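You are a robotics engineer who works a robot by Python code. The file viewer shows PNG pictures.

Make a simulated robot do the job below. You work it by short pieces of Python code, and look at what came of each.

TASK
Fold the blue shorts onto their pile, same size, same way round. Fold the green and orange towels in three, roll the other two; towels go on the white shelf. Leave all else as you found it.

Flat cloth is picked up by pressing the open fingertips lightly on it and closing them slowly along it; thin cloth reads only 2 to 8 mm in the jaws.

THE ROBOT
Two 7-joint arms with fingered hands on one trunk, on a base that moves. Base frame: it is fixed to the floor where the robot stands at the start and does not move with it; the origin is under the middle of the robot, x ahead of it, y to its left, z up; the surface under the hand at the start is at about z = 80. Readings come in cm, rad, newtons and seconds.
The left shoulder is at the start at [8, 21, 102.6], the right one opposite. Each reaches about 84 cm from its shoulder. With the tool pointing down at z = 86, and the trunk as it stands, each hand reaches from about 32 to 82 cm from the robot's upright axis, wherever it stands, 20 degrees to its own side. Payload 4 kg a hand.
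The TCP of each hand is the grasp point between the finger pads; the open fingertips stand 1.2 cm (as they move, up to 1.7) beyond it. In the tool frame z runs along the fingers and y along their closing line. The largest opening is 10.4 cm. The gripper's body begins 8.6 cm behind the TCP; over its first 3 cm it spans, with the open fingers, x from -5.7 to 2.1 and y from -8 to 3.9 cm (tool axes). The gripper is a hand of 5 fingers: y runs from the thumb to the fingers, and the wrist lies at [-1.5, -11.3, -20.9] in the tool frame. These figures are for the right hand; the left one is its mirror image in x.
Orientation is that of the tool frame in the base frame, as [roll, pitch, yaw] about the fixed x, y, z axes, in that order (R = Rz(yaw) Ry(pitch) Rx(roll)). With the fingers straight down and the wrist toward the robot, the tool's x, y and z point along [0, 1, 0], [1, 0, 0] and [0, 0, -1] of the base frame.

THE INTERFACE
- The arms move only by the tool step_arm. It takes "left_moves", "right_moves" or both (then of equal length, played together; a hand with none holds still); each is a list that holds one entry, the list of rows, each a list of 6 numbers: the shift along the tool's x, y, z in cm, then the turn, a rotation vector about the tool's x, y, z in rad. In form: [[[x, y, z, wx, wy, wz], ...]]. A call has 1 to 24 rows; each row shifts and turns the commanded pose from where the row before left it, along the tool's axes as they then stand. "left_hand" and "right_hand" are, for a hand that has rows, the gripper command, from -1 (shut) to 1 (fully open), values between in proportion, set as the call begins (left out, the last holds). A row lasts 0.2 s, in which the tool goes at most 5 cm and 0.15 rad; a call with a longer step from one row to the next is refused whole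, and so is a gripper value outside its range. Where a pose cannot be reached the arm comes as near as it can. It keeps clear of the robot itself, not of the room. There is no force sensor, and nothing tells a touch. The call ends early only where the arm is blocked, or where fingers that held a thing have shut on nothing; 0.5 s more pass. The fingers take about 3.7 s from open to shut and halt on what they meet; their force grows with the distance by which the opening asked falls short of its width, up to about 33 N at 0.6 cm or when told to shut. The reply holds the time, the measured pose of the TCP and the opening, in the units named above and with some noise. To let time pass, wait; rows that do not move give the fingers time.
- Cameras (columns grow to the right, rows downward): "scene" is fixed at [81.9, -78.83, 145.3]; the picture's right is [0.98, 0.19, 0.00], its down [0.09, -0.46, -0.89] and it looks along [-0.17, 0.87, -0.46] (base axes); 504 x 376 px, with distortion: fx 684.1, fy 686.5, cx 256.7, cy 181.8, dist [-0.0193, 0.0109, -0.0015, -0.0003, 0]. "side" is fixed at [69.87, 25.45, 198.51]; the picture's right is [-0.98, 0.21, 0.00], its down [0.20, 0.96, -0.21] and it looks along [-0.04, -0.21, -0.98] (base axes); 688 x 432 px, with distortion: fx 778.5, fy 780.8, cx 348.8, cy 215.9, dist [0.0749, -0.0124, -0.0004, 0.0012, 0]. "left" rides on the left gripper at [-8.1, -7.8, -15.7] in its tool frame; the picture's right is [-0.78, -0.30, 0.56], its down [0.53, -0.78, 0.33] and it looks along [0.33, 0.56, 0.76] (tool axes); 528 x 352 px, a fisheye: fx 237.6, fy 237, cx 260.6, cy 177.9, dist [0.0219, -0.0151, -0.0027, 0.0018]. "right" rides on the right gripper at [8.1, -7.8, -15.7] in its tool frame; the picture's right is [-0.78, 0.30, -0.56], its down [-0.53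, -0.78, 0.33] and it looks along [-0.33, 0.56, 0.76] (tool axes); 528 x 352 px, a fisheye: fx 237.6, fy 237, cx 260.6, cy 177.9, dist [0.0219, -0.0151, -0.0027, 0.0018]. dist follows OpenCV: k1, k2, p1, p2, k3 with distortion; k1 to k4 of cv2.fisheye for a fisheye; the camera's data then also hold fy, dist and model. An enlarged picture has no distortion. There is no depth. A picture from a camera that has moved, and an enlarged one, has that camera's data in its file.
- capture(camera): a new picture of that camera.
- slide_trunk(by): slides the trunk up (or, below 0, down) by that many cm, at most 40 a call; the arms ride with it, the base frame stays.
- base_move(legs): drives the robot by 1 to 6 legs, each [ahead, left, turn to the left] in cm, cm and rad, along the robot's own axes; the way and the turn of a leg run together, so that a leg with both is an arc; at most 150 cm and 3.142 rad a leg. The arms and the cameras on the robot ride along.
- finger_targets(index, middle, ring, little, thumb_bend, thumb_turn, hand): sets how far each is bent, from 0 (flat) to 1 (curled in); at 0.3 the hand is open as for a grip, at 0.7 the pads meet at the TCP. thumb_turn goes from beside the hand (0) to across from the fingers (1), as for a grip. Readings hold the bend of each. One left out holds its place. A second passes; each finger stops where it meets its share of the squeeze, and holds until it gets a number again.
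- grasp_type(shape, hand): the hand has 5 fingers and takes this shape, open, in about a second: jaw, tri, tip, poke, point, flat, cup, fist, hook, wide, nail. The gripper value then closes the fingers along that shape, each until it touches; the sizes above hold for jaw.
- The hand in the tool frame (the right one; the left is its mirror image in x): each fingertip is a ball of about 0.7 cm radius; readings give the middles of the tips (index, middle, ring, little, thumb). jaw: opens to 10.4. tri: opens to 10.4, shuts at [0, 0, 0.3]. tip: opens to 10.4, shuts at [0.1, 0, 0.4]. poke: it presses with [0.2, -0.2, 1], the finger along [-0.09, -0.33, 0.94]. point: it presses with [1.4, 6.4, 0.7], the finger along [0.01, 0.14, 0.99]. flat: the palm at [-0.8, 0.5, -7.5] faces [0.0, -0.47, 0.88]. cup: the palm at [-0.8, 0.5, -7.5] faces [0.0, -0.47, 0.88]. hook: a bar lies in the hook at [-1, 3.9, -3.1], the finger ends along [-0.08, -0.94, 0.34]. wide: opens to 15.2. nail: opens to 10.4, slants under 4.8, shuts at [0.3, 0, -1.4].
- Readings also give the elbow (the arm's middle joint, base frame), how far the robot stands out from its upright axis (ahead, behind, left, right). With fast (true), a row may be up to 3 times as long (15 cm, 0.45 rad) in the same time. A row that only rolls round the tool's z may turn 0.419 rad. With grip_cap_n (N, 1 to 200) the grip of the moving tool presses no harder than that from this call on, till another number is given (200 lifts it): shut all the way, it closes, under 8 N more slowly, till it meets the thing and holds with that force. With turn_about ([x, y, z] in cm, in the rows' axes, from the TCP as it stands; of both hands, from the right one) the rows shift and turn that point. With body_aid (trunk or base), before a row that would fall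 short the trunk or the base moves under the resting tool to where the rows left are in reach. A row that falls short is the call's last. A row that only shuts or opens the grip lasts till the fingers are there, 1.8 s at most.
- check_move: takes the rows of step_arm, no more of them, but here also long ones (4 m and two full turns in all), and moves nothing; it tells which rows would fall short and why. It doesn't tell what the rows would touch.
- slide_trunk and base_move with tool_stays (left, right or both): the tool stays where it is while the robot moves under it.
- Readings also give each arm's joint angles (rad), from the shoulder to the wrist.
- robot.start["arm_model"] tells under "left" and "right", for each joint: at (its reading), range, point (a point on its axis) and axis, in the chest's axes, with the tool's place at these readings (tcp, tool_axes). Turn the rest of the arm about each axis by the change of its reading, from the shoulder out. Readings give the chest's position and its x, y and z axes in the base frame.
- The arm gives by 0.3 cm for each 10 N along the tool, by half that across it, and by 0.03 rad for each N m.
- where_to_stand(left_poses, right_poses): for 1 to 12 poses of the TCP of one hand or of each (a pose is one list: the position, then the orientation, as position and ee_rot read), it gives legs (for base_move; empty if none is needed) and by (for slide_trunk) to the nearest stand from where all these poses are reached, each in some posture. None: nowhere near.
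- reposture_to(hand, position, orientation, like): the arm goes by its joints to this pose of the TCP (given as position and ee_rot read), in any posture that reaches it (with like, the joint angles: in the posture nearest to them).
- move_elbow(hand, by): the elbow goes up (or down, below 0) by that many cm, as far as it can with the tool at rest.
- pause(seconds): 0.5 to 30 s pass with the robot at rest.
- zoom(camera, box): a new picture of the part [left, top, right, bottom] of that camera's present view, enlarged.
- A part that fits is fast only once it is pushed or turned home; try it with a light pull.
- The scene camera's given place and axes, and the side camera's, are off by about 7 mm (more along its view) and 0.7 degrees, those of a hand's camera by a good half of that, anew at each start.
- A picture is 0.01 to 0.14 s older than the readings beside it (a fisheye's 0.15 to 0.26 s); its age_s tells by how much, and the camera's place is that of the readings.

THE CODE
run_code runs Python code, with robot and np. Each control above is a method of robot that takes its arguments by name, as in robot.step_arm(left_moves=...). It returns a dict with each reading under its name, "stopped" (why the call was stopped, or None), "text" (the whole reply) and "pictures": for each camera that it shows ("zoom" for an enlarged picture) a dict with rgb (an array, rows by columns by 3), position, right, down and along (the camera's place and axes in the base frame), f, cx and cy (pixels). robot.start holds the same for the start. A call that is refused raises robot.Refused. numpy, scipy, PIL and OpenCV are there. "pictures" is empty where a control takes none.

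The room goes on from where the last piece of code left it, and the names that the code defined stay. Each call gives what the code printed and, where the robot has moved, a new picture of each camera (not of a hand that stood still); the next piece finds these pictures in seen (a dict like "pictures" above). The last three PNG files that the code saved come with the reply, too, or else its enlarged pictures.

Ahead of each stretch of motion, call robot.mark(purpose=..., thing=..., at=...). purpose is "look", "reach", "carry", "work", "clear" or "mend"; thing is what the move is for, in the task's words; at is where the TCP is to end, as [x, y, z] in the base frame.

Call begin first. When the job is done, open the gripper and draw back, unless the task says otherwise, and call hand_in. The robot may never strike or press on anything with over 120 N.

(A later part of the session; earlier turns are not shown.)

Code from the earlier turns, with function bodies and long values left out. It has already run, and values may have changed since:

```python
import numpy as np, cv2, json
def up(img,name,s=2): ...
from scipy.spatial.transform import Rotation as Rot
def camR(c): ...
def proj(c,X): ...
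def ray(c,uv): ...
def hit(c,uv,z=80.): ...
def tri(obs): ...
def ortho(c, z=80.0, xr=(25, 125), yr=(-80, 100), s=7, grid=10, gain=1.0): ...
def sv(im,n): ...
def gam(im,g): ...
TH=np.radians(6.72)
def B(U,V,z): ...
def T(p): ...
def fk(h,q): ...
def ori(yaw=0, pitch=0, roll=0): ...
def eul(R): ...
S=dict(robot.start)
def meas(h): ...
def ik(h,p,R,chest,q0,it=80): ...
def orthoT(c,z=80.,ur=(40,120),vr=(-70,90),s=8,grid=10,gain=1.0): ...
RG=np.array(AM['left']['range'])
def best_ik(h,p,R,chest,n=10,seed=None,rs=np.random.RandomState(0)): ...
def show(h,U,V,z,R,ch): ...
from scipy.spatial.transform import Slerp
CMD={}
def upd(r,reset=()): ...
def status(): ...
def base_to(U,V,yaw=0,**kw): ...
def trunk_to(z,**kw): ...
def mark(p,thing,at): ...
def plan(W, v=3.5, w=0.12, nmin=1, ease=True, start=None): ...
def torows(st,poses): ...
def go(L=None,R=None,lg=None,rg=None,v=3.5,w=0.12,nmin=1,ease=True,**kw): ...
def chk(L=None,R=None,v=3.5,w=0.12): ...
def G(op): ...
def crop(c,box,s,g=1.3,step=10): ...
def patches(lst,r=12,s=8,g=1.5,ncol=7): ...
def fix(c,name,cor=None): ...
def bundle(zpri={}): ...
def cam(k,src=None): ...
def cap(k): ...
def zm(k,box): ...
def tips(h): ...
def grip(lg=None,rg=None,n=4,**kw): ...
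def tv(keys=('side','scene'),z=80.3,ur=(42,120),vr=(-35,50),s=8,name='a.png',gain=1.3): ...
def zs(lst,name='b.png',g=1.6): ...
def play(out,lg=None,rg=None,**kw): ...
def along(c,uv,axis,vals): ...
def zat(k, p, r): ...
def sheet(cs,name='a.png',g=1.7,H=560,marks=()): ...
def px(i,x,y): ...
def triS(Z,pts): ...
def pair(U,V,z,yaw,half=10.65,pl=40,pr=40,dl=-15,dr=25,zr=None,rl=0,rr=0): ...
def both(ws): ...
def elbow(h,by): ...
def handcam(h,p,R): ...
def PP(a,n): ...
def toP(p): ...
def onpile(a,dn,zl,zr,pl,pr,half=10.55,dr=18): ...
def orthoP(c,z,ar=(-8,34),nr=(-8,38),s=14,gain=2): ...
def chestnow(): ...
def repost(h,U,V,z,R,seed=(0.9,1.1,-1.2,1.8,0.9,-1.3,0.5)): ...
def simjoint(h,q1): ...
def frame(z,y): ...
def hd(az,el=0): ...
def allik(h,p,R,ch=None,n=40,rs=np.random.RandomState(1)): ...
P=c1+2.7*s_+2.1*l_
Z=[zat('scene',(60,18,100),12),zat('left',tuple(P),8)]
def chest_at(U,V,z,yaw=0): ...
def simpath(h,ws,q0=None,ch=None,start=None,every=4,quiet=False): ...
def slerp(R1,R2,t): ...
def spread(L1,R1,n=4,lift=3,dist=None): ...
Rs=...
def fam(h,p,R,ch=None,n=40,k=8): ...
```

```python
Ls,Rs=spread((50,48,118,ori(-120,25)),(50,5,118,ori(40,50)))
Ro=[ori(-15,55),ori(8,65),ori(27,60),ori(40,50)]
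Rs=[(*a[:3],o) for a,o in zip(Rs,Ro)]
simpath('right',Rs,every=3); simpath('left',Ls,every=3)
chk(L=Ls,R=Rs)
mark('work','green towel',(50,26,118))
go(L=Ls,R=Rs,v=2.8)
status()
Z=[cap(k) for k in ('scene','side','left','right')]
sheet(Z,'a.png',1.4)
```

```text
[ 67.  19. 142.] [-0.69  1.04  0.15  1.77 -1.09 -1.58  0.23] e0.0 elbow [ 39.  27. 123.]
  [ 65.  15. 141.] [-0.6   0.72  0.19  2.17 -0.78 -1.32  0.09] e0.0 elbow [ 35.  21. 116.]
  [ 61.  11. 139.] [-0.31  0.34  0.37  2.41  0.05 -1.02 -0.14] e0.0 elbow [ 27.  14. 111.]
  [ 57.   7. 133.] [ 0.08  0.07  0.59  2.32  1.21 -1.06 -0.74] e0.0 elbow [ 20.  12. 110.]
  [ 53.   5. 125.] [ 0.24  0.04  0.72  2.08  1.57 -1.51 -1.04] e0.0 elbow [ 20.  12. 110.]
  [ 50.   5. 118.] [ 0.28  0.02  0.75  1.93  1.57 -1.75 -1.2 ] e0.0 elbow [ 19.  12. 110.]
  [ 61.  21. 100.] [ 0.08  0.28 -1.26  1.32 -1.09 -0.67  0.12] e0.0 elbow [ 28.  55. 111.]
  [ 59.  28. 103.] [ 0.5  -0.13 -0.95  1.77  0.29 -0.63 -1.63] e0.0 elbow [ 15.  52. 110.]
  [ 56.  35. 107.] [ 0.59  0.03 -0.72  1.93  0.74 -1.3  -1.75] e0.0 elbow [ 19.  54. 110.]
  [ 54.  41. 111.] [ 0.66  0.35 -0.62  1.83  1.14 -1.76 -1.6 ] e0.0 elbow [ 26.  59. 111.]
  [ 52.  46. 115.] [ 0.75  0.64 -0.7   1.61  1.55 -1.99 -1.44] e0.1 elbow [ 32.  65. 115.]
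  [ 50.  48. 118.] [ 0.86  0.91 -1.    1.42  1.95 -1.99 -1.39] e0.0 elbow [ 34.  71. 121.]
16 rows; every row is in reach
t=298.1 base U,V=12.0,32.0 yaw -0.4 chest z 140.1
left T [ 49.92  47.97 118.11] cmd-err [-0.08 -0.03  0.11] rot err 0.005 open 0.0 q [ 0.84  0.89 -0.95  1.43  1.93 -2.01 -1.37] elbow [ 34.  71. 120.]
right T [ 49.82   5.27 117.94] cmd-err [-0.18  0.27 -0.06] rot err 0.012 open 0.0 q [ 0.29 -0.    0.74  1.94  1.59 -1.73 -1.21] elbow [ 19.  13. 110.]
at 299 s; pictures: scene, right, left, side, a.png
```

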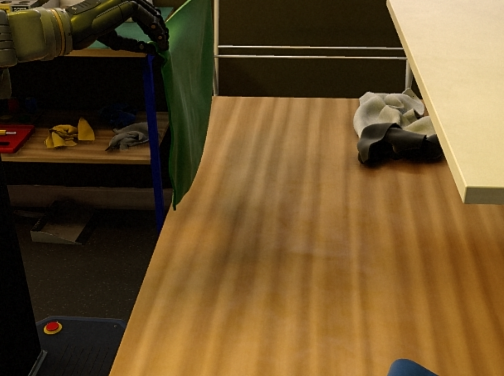

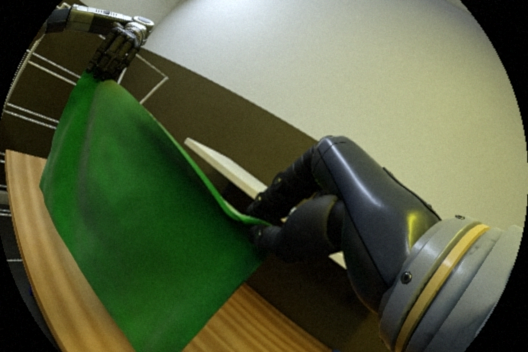

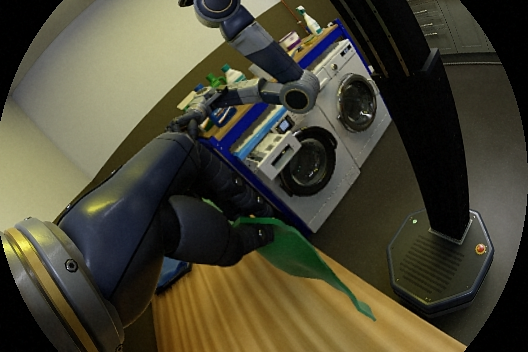

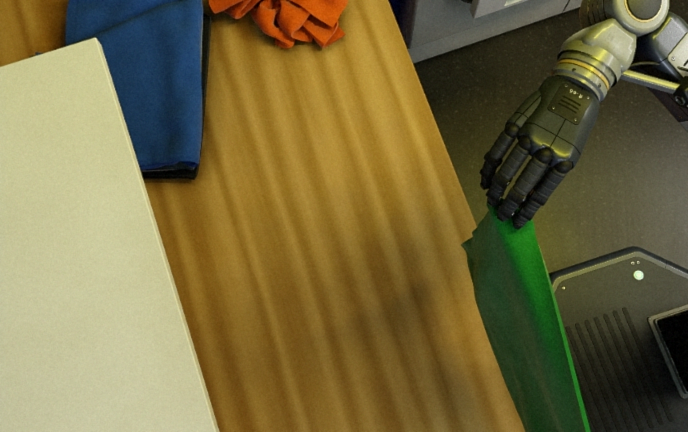

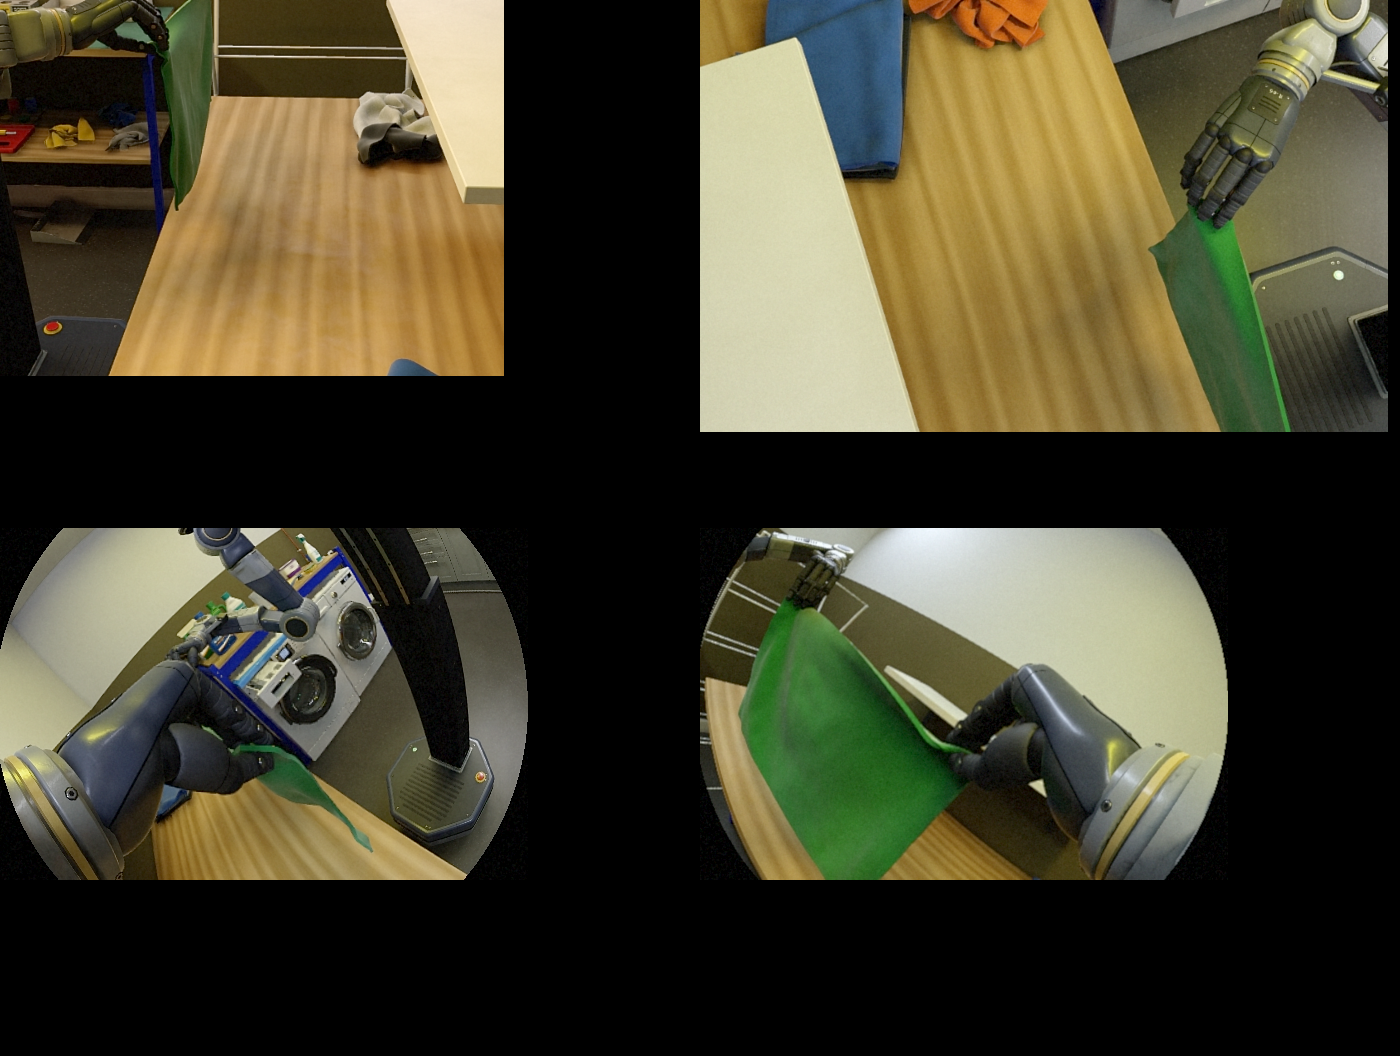

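```python
ch=chest_at(2,16,122)
stL=(B(40,32,100),CMD['left'][1]); stR=(B(40,-11,100),CMD['right'][1])
for yl,pl in ((-120,25),(-110,35),(-100,30)):
    print(yl,pl); simpath('left',[(44,32,92,ori(yl,pl)),(50,32,87,ori(yl,pl)),(52,32,82.5,ori(yl,pl))],ch=ch,start=stL,every=10)
print('right'); simpath('right',[(44,-11,92,ori(35,30)),(50,-11,87,ori(30,15)),(52,-11,82,ori(30,0))],ch=ch,start=stR,every=3)
# fold candidates
ch=chest_at(24,12,125)
print('fold right end: start V=-11, end V=19')
for nm,h,U,R_ in (('R far y90','right',77,ori(90,0)),('R far y70','right',77,ori(70,0)),('R near y90','right',53,ori(90,0)),('L near y-90','left',53,ori(-90,0)),('L near y-70','left',53,ori(-70,0)),('L far y-90','left',77,ori(-90,0))):
    for V in (-11,4,19,34):
        s=allik(h,(U,V,81.3),R_,ch,n=10)
        print(nm,V,('m%.2f'%s[0][0],s[0][1].round(1),s[0][2].round(0)) if s else None)
```

```text
-120 25
  [40. 32. 99.] [ 0.84  0.89 -1.    1.38  1.91 -1.99 -1.44] e0.0 elbow [ 24.  55. 102.]
  [52. 32. 82.] [ 0.27  1.1  -1.02  0.13  1.79 -1.9  -2.28] e0.0 elbow [ 35.  45. 107.]
-110 35
  [40. 32. 99.] [ 0.85  0.87 -0.97  1.38  1.91 -1.99 -1.43] e0.0 elbow [ 23.  55. 102.]
  [52. 32. 82.] [ 0.29  1.07 -0.93  0.05  1.89 -1.92 -2.28] e1.4 elbow [ 34.  46. 107.]
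-100 30
  [40. 32. 99.] [ 0.85  0.86 -0.96  1.41  1.9  -1.98 -1.4 ] e0.0 elbow [ 23.  54. 102.]
  [52. 32. 82.] [ 0.58  0.87 -0.92  0.59  1.8  -1.7  -1.94] e0.0 elbow [ 28.  50. 102.]
right
  [ 40. -11.  99.] [ 0.28  0.01  0.73  1.93  1.51 -1.74 -1.21] e0.0 elbow [ 9. -4. 92.]
  [ 45. -11.  91.] [ 0.17  0.04  0.62  1.9   1.08 -1.57 -1.17] e0.0 elbow [10. -4. 92.]
  [ 51. -11.  85.] [ 0.06  0.26  0.48  1.66  0.56 -1.47 -1.  ] e0.0 elbow [16. -5. 93.]
  [ 52. -11.  82.] [ 0.04  0.33  0.43  1.54  0.4  -1.47 -0.96] e0.0 elbow [18. -5. 93.]
fold right end: start V=-11, end V=19
R far y90 -11 ('m0.53', array([ 0.6,  0.9, -0.9,  0.8,  1.3, -1.5, -1.6]), array([ 49., -23., 104.]))
R far y90 4 ('m0.66', array([ 0.3,  0.8, -0.8,  0.9,  1.2, -1.3, -1.4]), array([ 50., -17., 102.]))
R far y90 19 ('m0.71', array([-0.1,  0.8, -0.7,  0.7,  1.1, -1.2, -1.2]), array([ 53.,  -9., 104.]))
R far y90 34 None
R far y70 -11 ('m0.79', array([ 0.8,  0.8, -1.2,  1. ,  1.4, -1.2, -1.3]), array([ 45., -26., 104.]))
R far y70 4 ('m0.76', array([ 0.4,  0.6, -0.7,  1.1,  0.9, -1.2, -1. ]), array([ 46., -16.,  99.]))
R far y70 19 ('m0.94', array([ 0.1,  0.9, -1.3,  1. ,  1.2, -0.8, -0.6]), array([ 55., -15., 106.]))
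R far y70 34 ('m0.38', array([-0.5,  1. , -0.6,  0.4,  0.9, -0.8, -0.7]), array([ 54.,   2., 107.]))
R near y90 -11 ('m0.42', array([-1.3, -0.7,  1.2,  1.8,  1.3, -1.4, -1.5]), array([ 25., -29., 103.]))
R near y90 4 ('m0.40', array([-0.5, -0.2,  0.4,  1.9,  0.7, -1.6, -1.4]), array([ 25., -12.,  96.]))
R near y90 19 ('m0.85', array([ 0.7,  0.5, -1.7,  1.7,  0.8, -1.1, -0.6]), array([ 41., -19.,  98.]))
R near y90 34 ('m0.83', array([-1. ,  0.4,  0. ,  1.3,  0.4, -1.2, -0.7]), array([37., -1., 96.]))
L near y-90 -11 ('m0.94', array([-0.5,  0.5, -0.7,  1.3,  0.6, -1.1, -0.5]), array([44., 28., 98.]))
L near y-90 4 ('m0.69', array([ 0.3,  0.1, -1. ,  1.7,  0.6, -1.3, -0.9]), array([33., 35., 95.]))
L near y-90 19 ('m0.29', array([ 0.7, -0.2, -0.7,  1.9,  0.5, -1.7, -1.5]), array([25., 28., 96.]))
L near y-90 34 ('m0.33', array([ 1.5,  1.2, -2.2,  1.8, -1.4,  0.8,  1.7]), array([ 33.,  62., 116.]))
L near y-70 -11 ('m1.09', array([-0.2,  0.7, -1.4,  1.4,  0.5, -0.9,  0.4]), array([ 51.,  30., 102.]))
L near y-70 4 ('m0.77', array([-0. , -0.1, -0.7,  1.8,  0.3, -1.2, -0.5]), array([28., 34., 95.]))
L near y-70 19 ('m0.57', array([ 0.3, -0.3, -0.3,  2. ,  0.5, -1.4, -1.2]), array([21., 30., 97.]))
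L near y-70 34 ('m0.32', array([-0.4, -0.3,  0.8,  1.9,  0.8, -1.7, -1.5]), array([23., 35., 96.]))
L far y-90 -11 None
L far y-90 4 ('m0.69', array([-0.1,  0.9, -0.8,  0.7,  1.2, -1.1, -1.2]), array([ 54.,  32., 104.]))
L far y-90 19 ('m0.45', array([-0.1,  0.7,  0.1,  0.9,  0.6, -1.6, -1.5]), array([ 49.,  31., 100.]))
L far y-90 34 ('m0.58', array([ 0.7,  0.9, -1. ,  0.8,  1.4, -1.4, -1.6]), array([ 49.,  48., 105.]))
at 299 s; pictures: none, as the robot has not moved
```

```python
mark('work','green towel',(40,10,99))
base_to(2,16); status()
trunk_to(121); status()
Z=[cap(k) for k in ('scene','side','left','right')]
sheet(Z,'a.png',1.4)
```

```text
t=301.8 base U,V=2.0,16.3 yaw -0.2 chest z 140.1
left T [ 39.69  32.37 118.19] cmd-err [0. 0. 0.] rot err 0.000 open 0.0 q [ 0.84  0.89 -0.95  1.43  1.93 -2.01 -1.37] elbow [ 24.  55. 120.]
right T [ 39.84 -10.36 117.97] cmd-err [0. 0. 0.] rot err 0.000 open 0.0 q [ 0.29 -0.    0.74  1.94  1.59 -1.74 -1.21] elbow [  9.  -3. 110.]
t=304.9 base U,V=2.0,16.3 yaw -0.2 chest z 121.0
left T [39.66 32.55 99.2 ] cmd-err [0. 0. 0.] rot err 0.000 open 0.0 q [ 0.84  0.89 -0.96  1.43  1.94 -2.01 -1.37] elbow [ 24.  55. 101.]
right T [ 39.85 -10.15  99.04] cmd-err [0. 0. 0.] rot err 0.000 open 0.0 q [ 0.3  -0.    0.74  1.94  1.6  -1.74 -1.21] elbow [ 9. -3. 91.]
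at 306 s; pictures: scene, right, left, side, a.png
```

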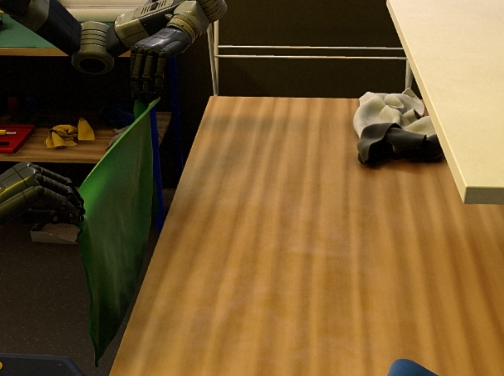

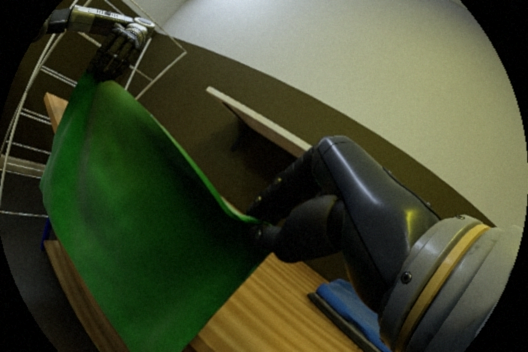

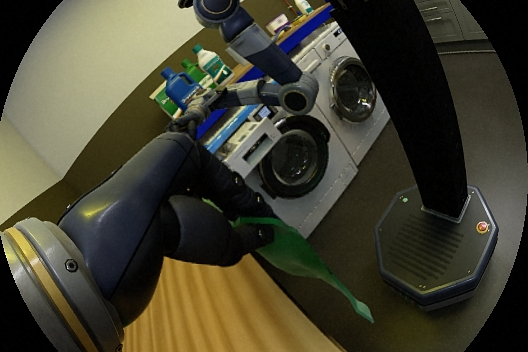

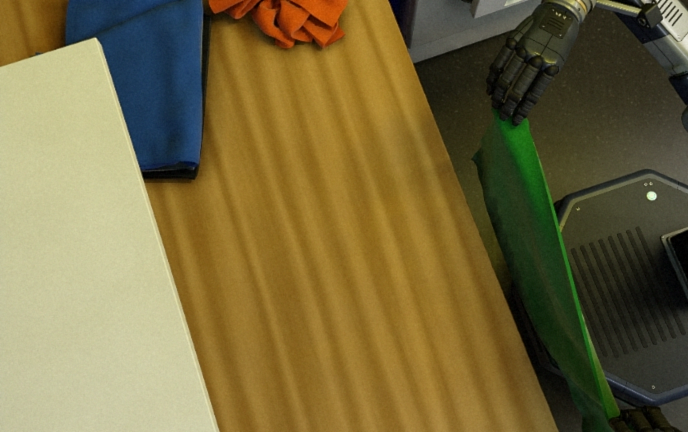

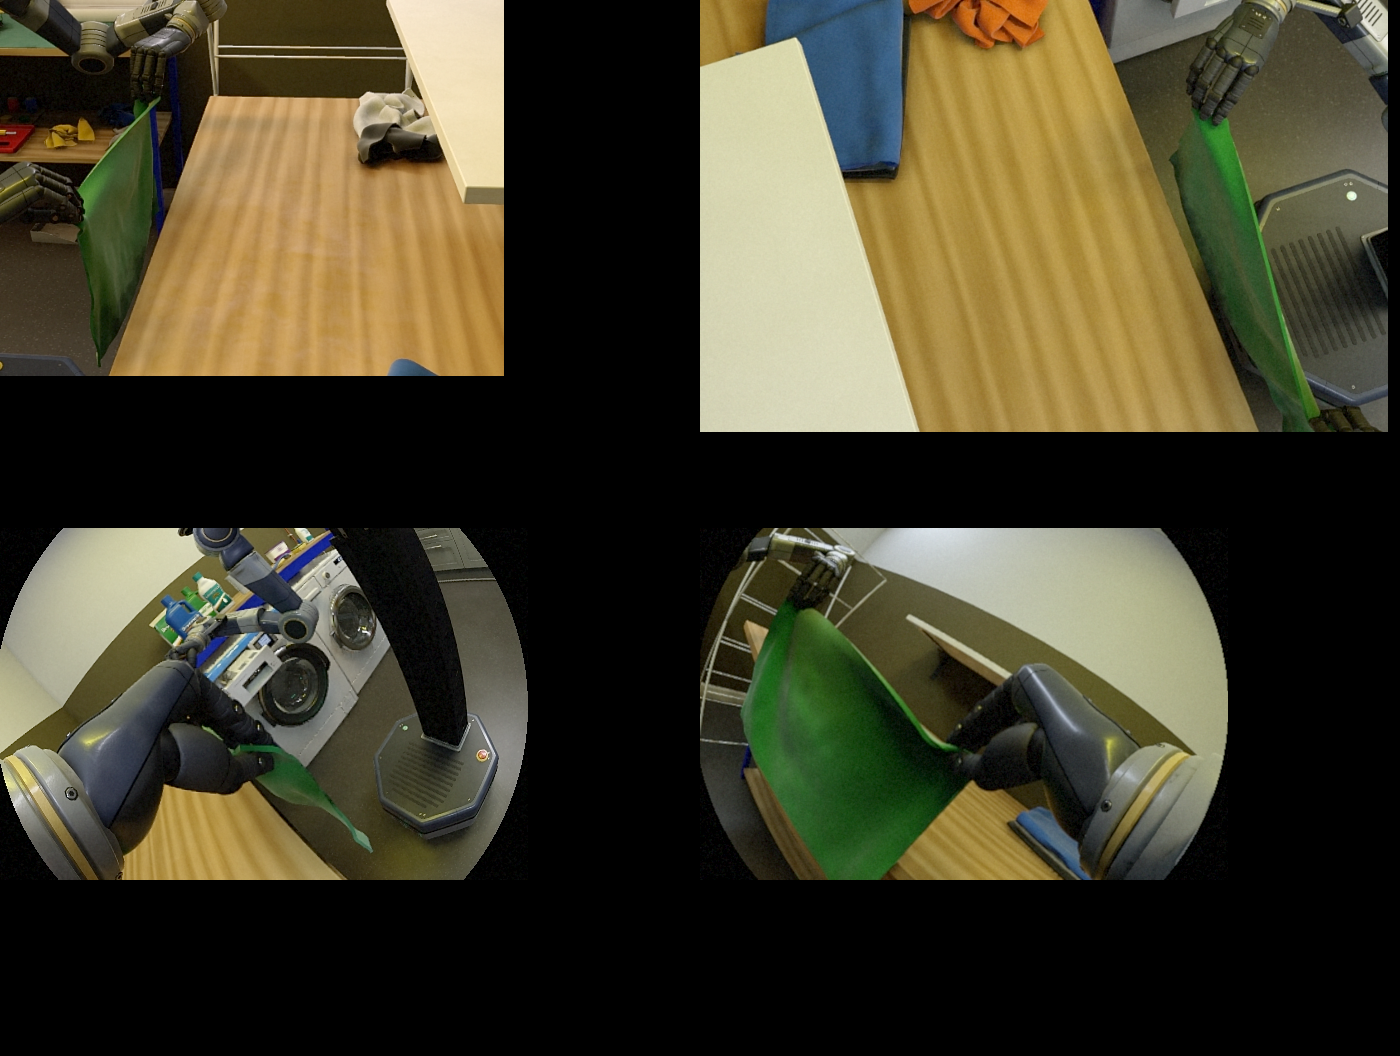

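```python
L=[(42,32.6,92,ori(-115,25)),(50,32.7,86.5,ori(-110,25))]
R=[(42,-10.3,92,ori(36,30)),(50,-10.5,86.5,ori(32,12))]
chk(L=L,R=R)
mark('work','green towel',(78,11,83))
go(L=L,R=R,v=2.5); status()
```

```text
8 rows; every row is in reach
t=308.6 base U,V=2.0,16.3 yaw -0.2 chest z 121.0
left T [50.03 32.55 86.58] cmd-err [ 0.03 -0.15  0.08] rot err 0.008 open 0.0 q [ 0.66  0.97 -1.13  0.82  1.9  -1.76 -1.82] elbow [ 28.  54. 103.]
right T [ 49.94 -10.31  86.27] cmd-err [-0.06  0.19 -0.23] rot err 0.011 open 0.0 q [ 0.09  0.24  0.49  1.74  0.66 -1.54 -1.02] elbow [15. -4. 92.]
at 309 s; pictures: scene, right, left, side
```

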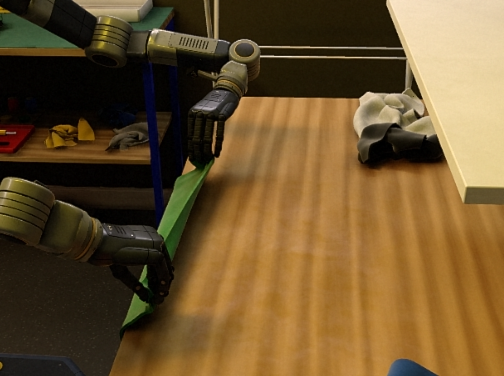

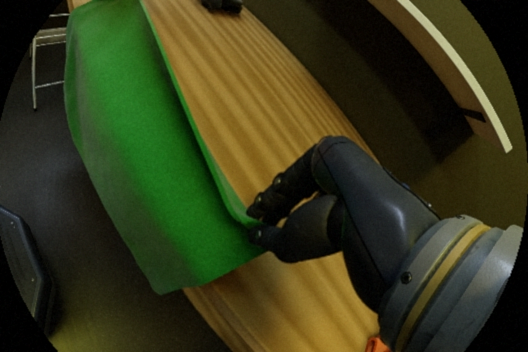

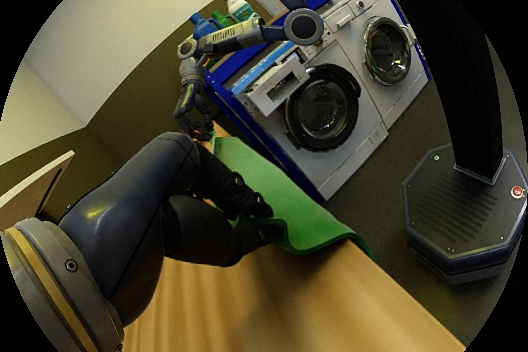

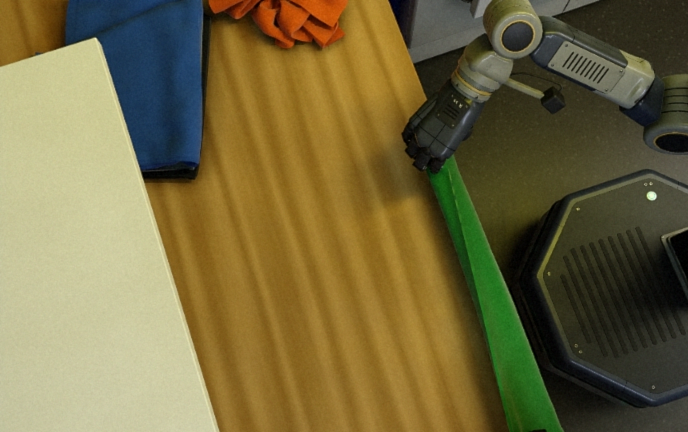

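```python
base_to(29,16.3); status()
Z=[cap(k) for k in ('scene','side','left','right')]
sheet(Z,'a.png',1.4)
```

```text
t=314.6 base U,V=29.6,16.6 yaw 0.1 chest z 121.0
left T [76.88 32.85 86.66] cmd-err [0. 0. 0.] rot err 0.000 open 0.0 q [ 0.66  0.97 -1.13  0.82  1.9  -1.75 -1.82] elbow [ 55.  54. 103.]
right T [ 76.93 -10.01  86.37] cmd-err [0. 0. 0.] rot err 0.000 open 0.0 q [ 0.09  0.24  0.49  1.74  0.66 -1.54 -1.02] elbow [42. -4. 92.]
at 315 s; pictures: scene, right, left, side, a.png
```

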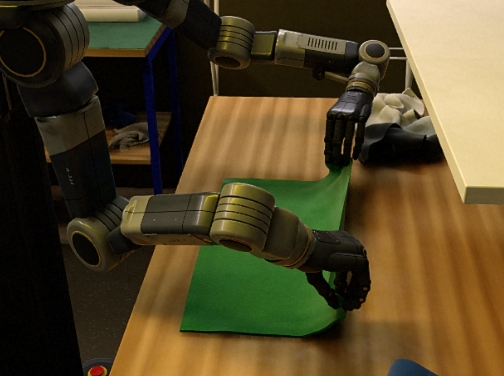

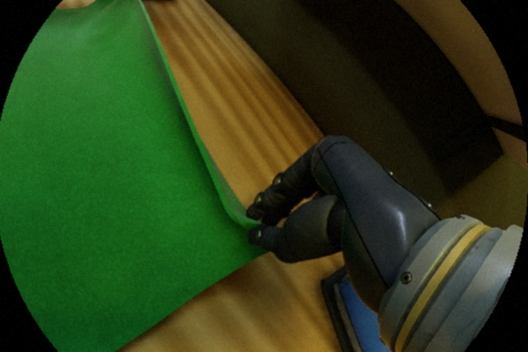

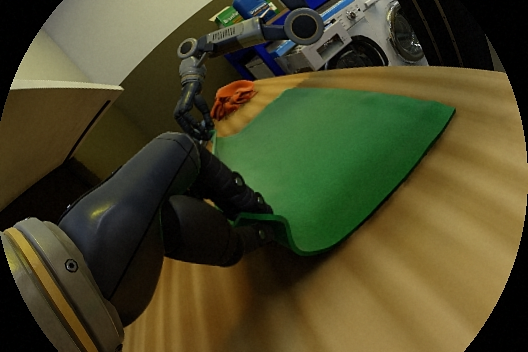

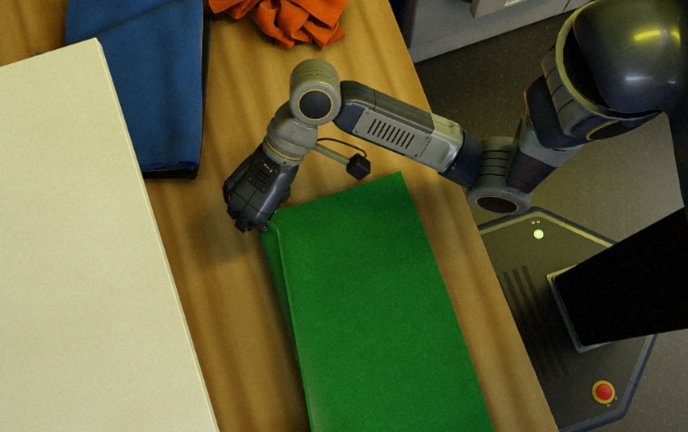

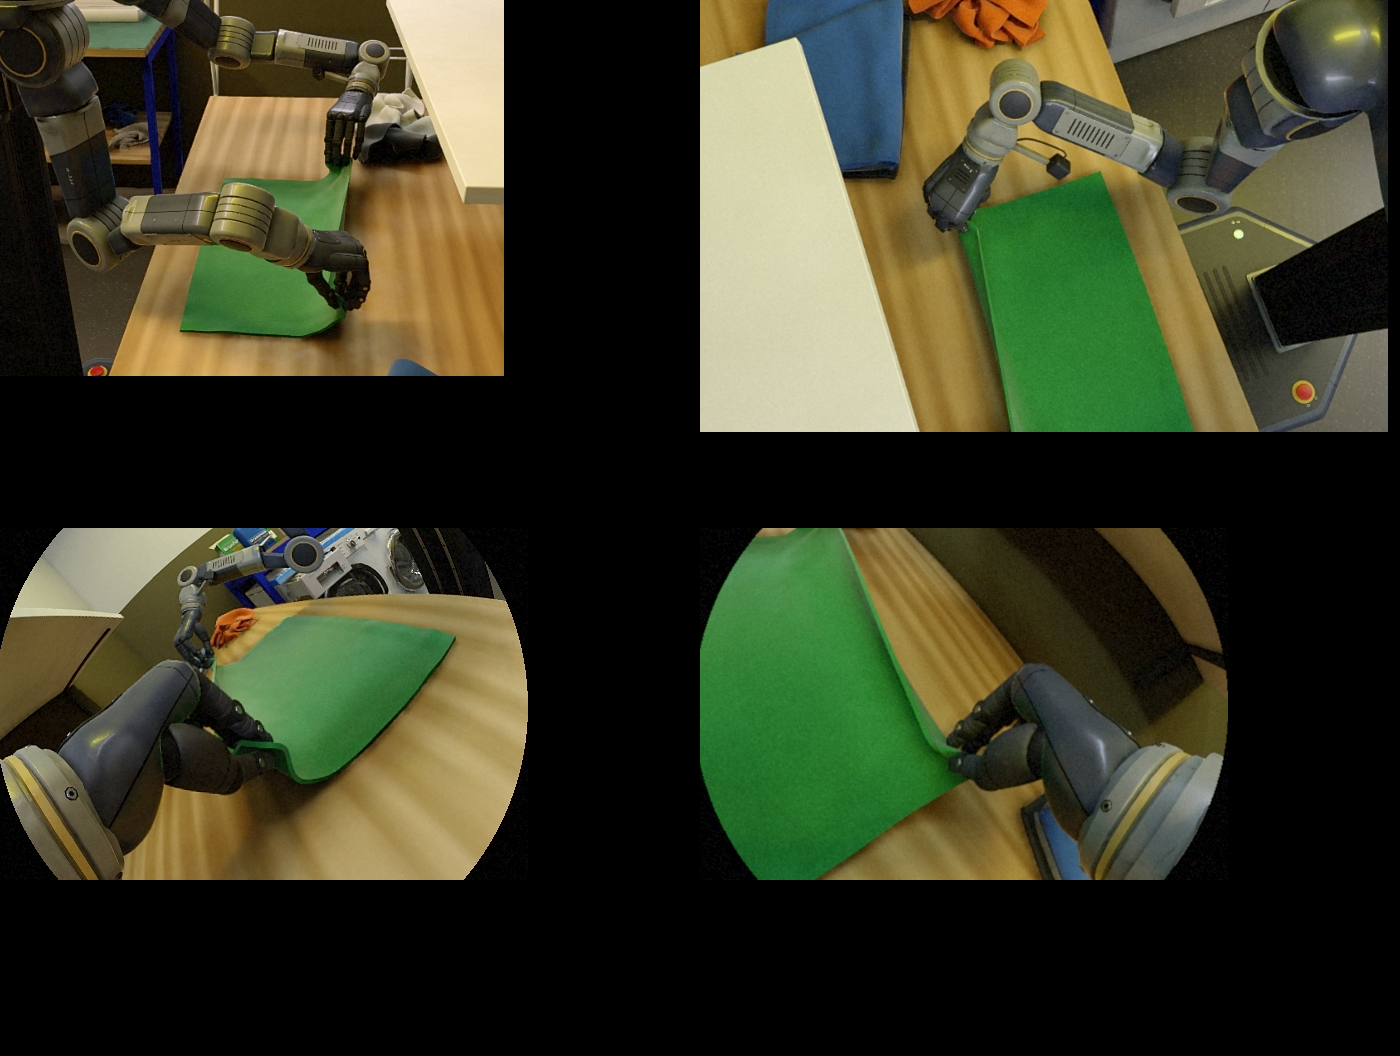

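```python
Z=[zm('scene',[160,150,380,350]),zm('side',[220,140,500,432]),cap('left'),cap('right')]
sheet(Z,'a.png',1.4)
tv(('side','scene'),z=80.5,ur=(45,90),vr=(-20,45),s=10,name='b.png')
```

```text
at 315 s; pictures: a.png, b.png
```

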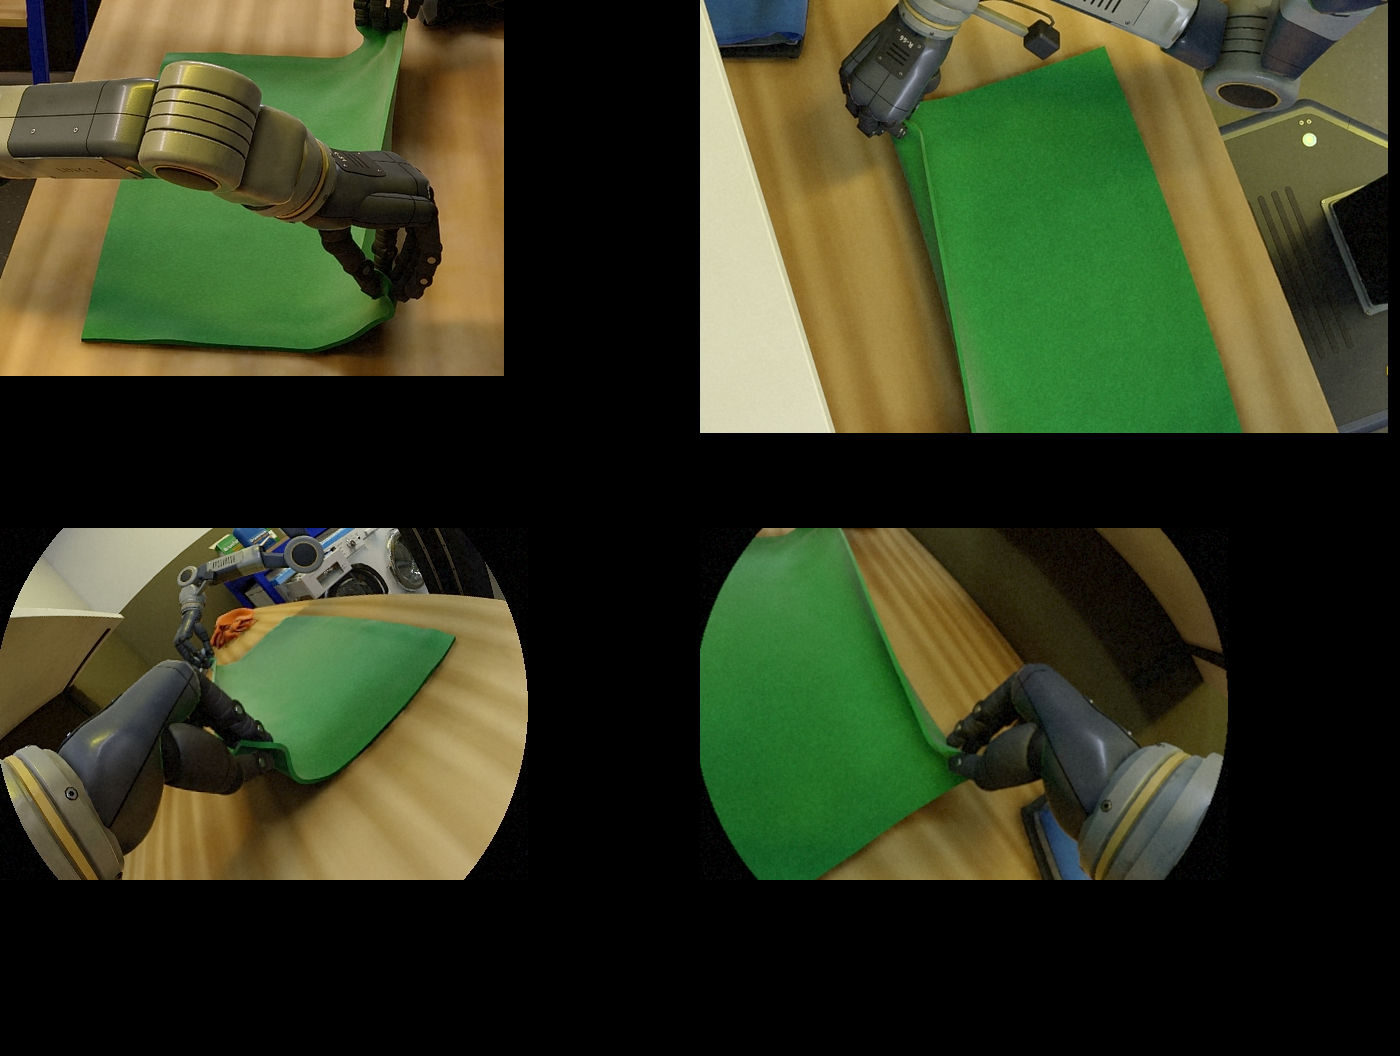

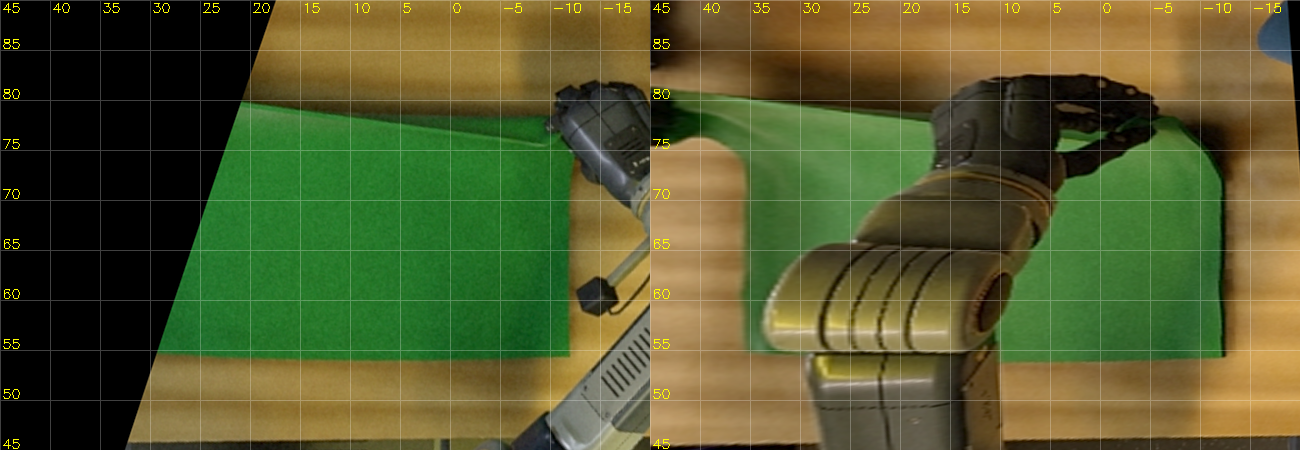

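```python
L=[(79.5,32.8,85,ori(-104,20)),(81.2,32.9,83.3,ori(-98,15))]
R=[(80,-9.9,84.3,ori(32,2)),(82,-9.9,82.1,ori(32,-8))]
chk(L=L,R=R)
mark('work','green towel',(82,-9.9,82.1))
go(L=L,R=R,v=2.0); status()
mark('clear','green towel',(85,-8,88))
grip(rg=G(4.5),n=4)
Z=[zat('scene',(80,-8,82),12),zat('side',(80,-8,82),12),cap('right'),cap('left')]
sheet(Z,'a.png',1.4); print(tips('right'))
```

```text
5 rows; every row is in reach
t=316.1 base U,V=29.6,16.6 yaw 0.1 chest z 121.0
left T [81.28 32.68 83.36] cmd-err [ 0.08 -0.22  0.06] rot err 0.016 open 0.0 q [ 0.63  0.97 -1.14  0.82  1.77 -1.53 -1.7 ] elbow [ 55.  53. 103.]
right T [82.09 -9.59 82.04] cmd-err [ 0.09  0.31 -0.06] rot err 0.017 open 0.0 q [ 0.05  0.5   0.34  1.4   0.26 -1.56 -0.89] elbow [50. -4. 94.]
[[ 84.35  -7.81  81.16]
 [ 85.23  -9.25  81.18]
 [ 86.14 -10.68  81.62]
 [ 87.28 -11.8   82.74]
 [ 79.55 -11.55  82.13]]
at 318 s; pictures: scene, right, left, side, a.png
```

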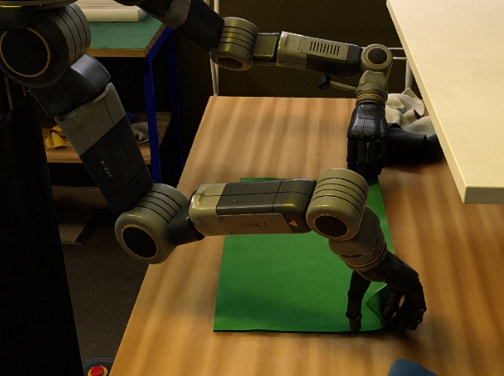

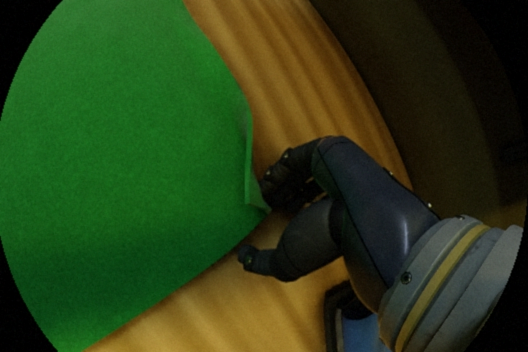

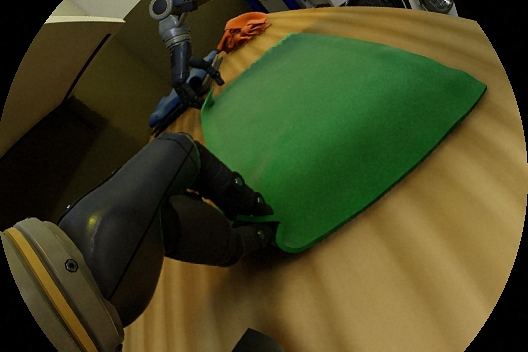

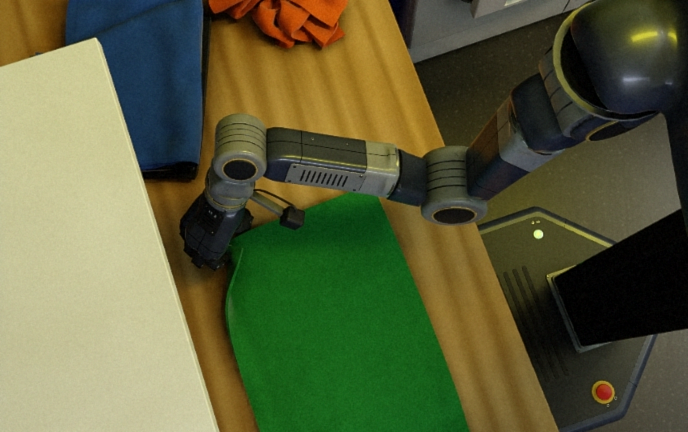

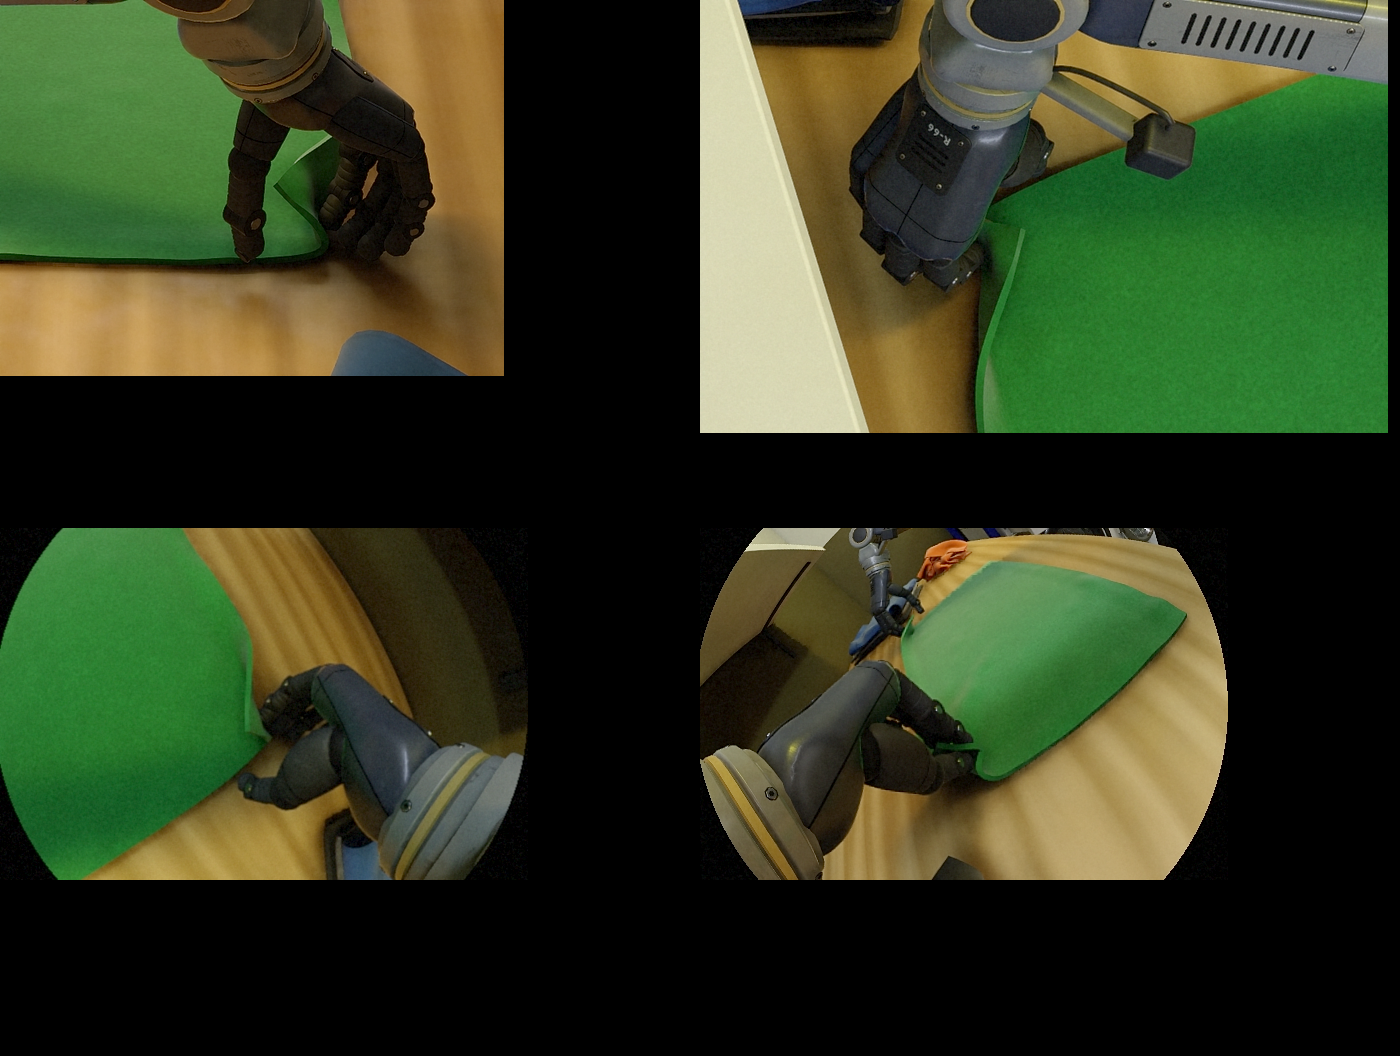

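```python
R=[(83,-8,82.6,ori(28,-6)),(87,-7.6,82.4,ori(22,-2)),(89.2,-7.6,82.6,ori(20,0)),(88,-6,87.5,ori(22,3)),(80,2,91,ori(38,3)),(70,16,91,ori(58,0))]
simpath('right',R,every=3); chk(R=R)
mark('clear','green towel',(70,16,91))
go(R=R,v=2.6); status()
tv(('side','scene'),z=80.5,ur=(45,95),vr=(-20,45),s=10,name='b.png')
```

```text
[83. -8. 83.] [ 0.01  0.49  0.34  1.42  0.23 -1.52 -0.81] e0.0 elbow [50. -4. 94.]
  [89. -7. 85.] [-0.04  0.57  0.35  1.34  0.22 -1.34 -0.67] e0.0 elbow [52. -3. 95.]
  [83. -1. 90.] [-0.12  0.49  0.32  1.64  0.31 -1.59 -0.68] e0.0 elbow [50. -3. 94.]
  [76.  7. 91.] [-0.25  0.37  0.25  1.84  0.37 -1.68 -0.64] e0.0 elbow [46. -2. 92.]
  [71. 15. 91.] [-0.42  0.32  0.13  1.92  0.36 -1.7  -0.55] e0.0 elbow [44. -1. 92.]
  [70. 16. 91.] [-0.44  0.32  0.11  1.92  0.36 -1.7  -0.54] e0.0 elbow [44. -1. 92.]
14 rows; every row is in reach
t=322.0 base U,V=29.6,16.6 yaw 0.1 chest z 121.0
left T [81.41 32.9  83.21] cmd-err [ 0.21 -0.   -0.09] rot err 0.004 open 0.0 q [ 0.63  0.97 -1.14  0.82  1.76 -1.52 -1.7 ] elbow [ 55.  53. 103.]
right T [70.2  16.04 90.96] cmd-err [ 0.2   0.04 -0.04] rot err 0.003 open 4.62 q [-0.41  0.32  0.08  1.92  0.37 -1.7  -0.53] elbow [44. -1. 92.]
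at 322 s; pictures: scene, right, side, b.png
```

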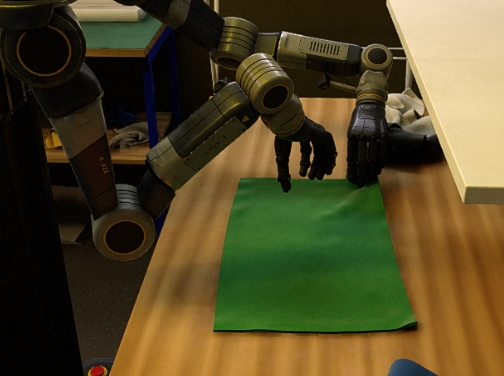

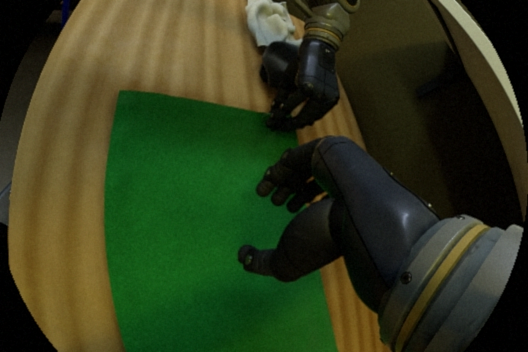

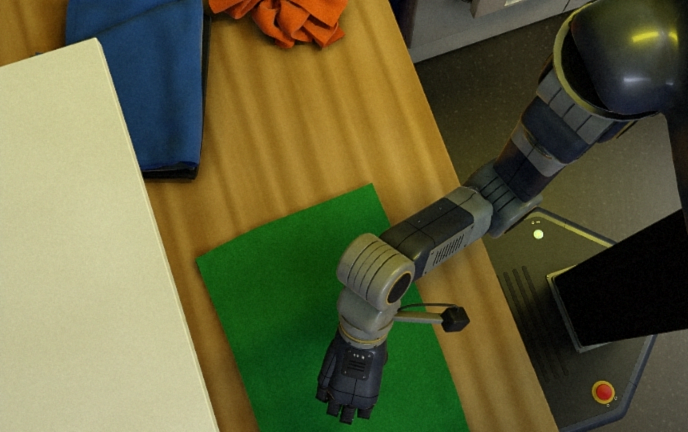

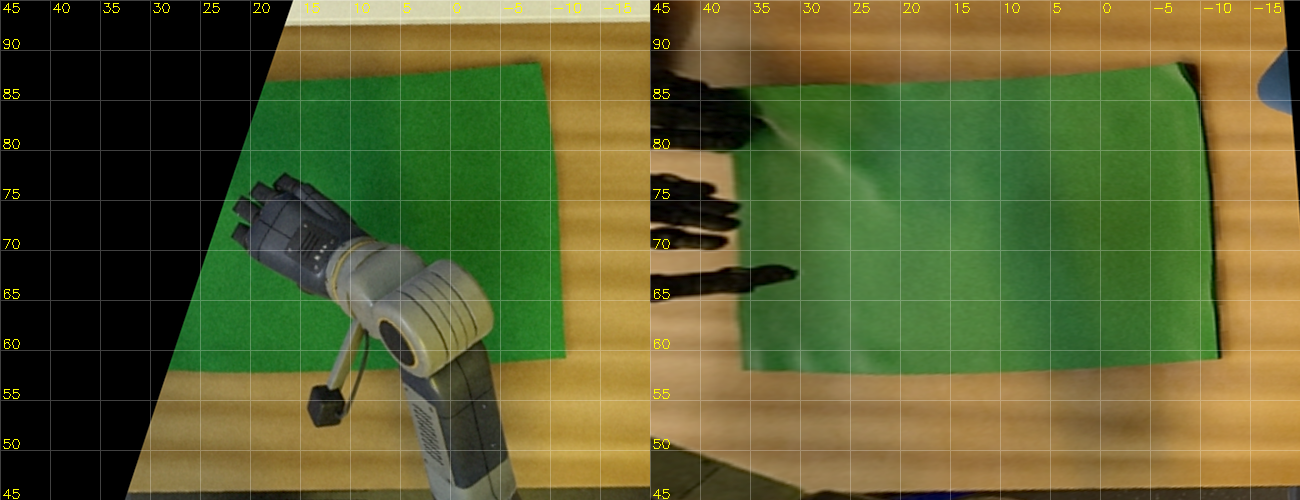

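```python
Z=[zat('scene',(82,33,83),9),zat('right',(82,33,83),8),zat('left',(81.4,32.9,83),9),cap('left')]
sheet(Z,'a.png',1.7)
tv(('right','left'),z=80.5,ur=(50,95),vr=(10,45),s=14,name='b.png')
```

```text
at 322 s; pictures: a.png, b.png
```

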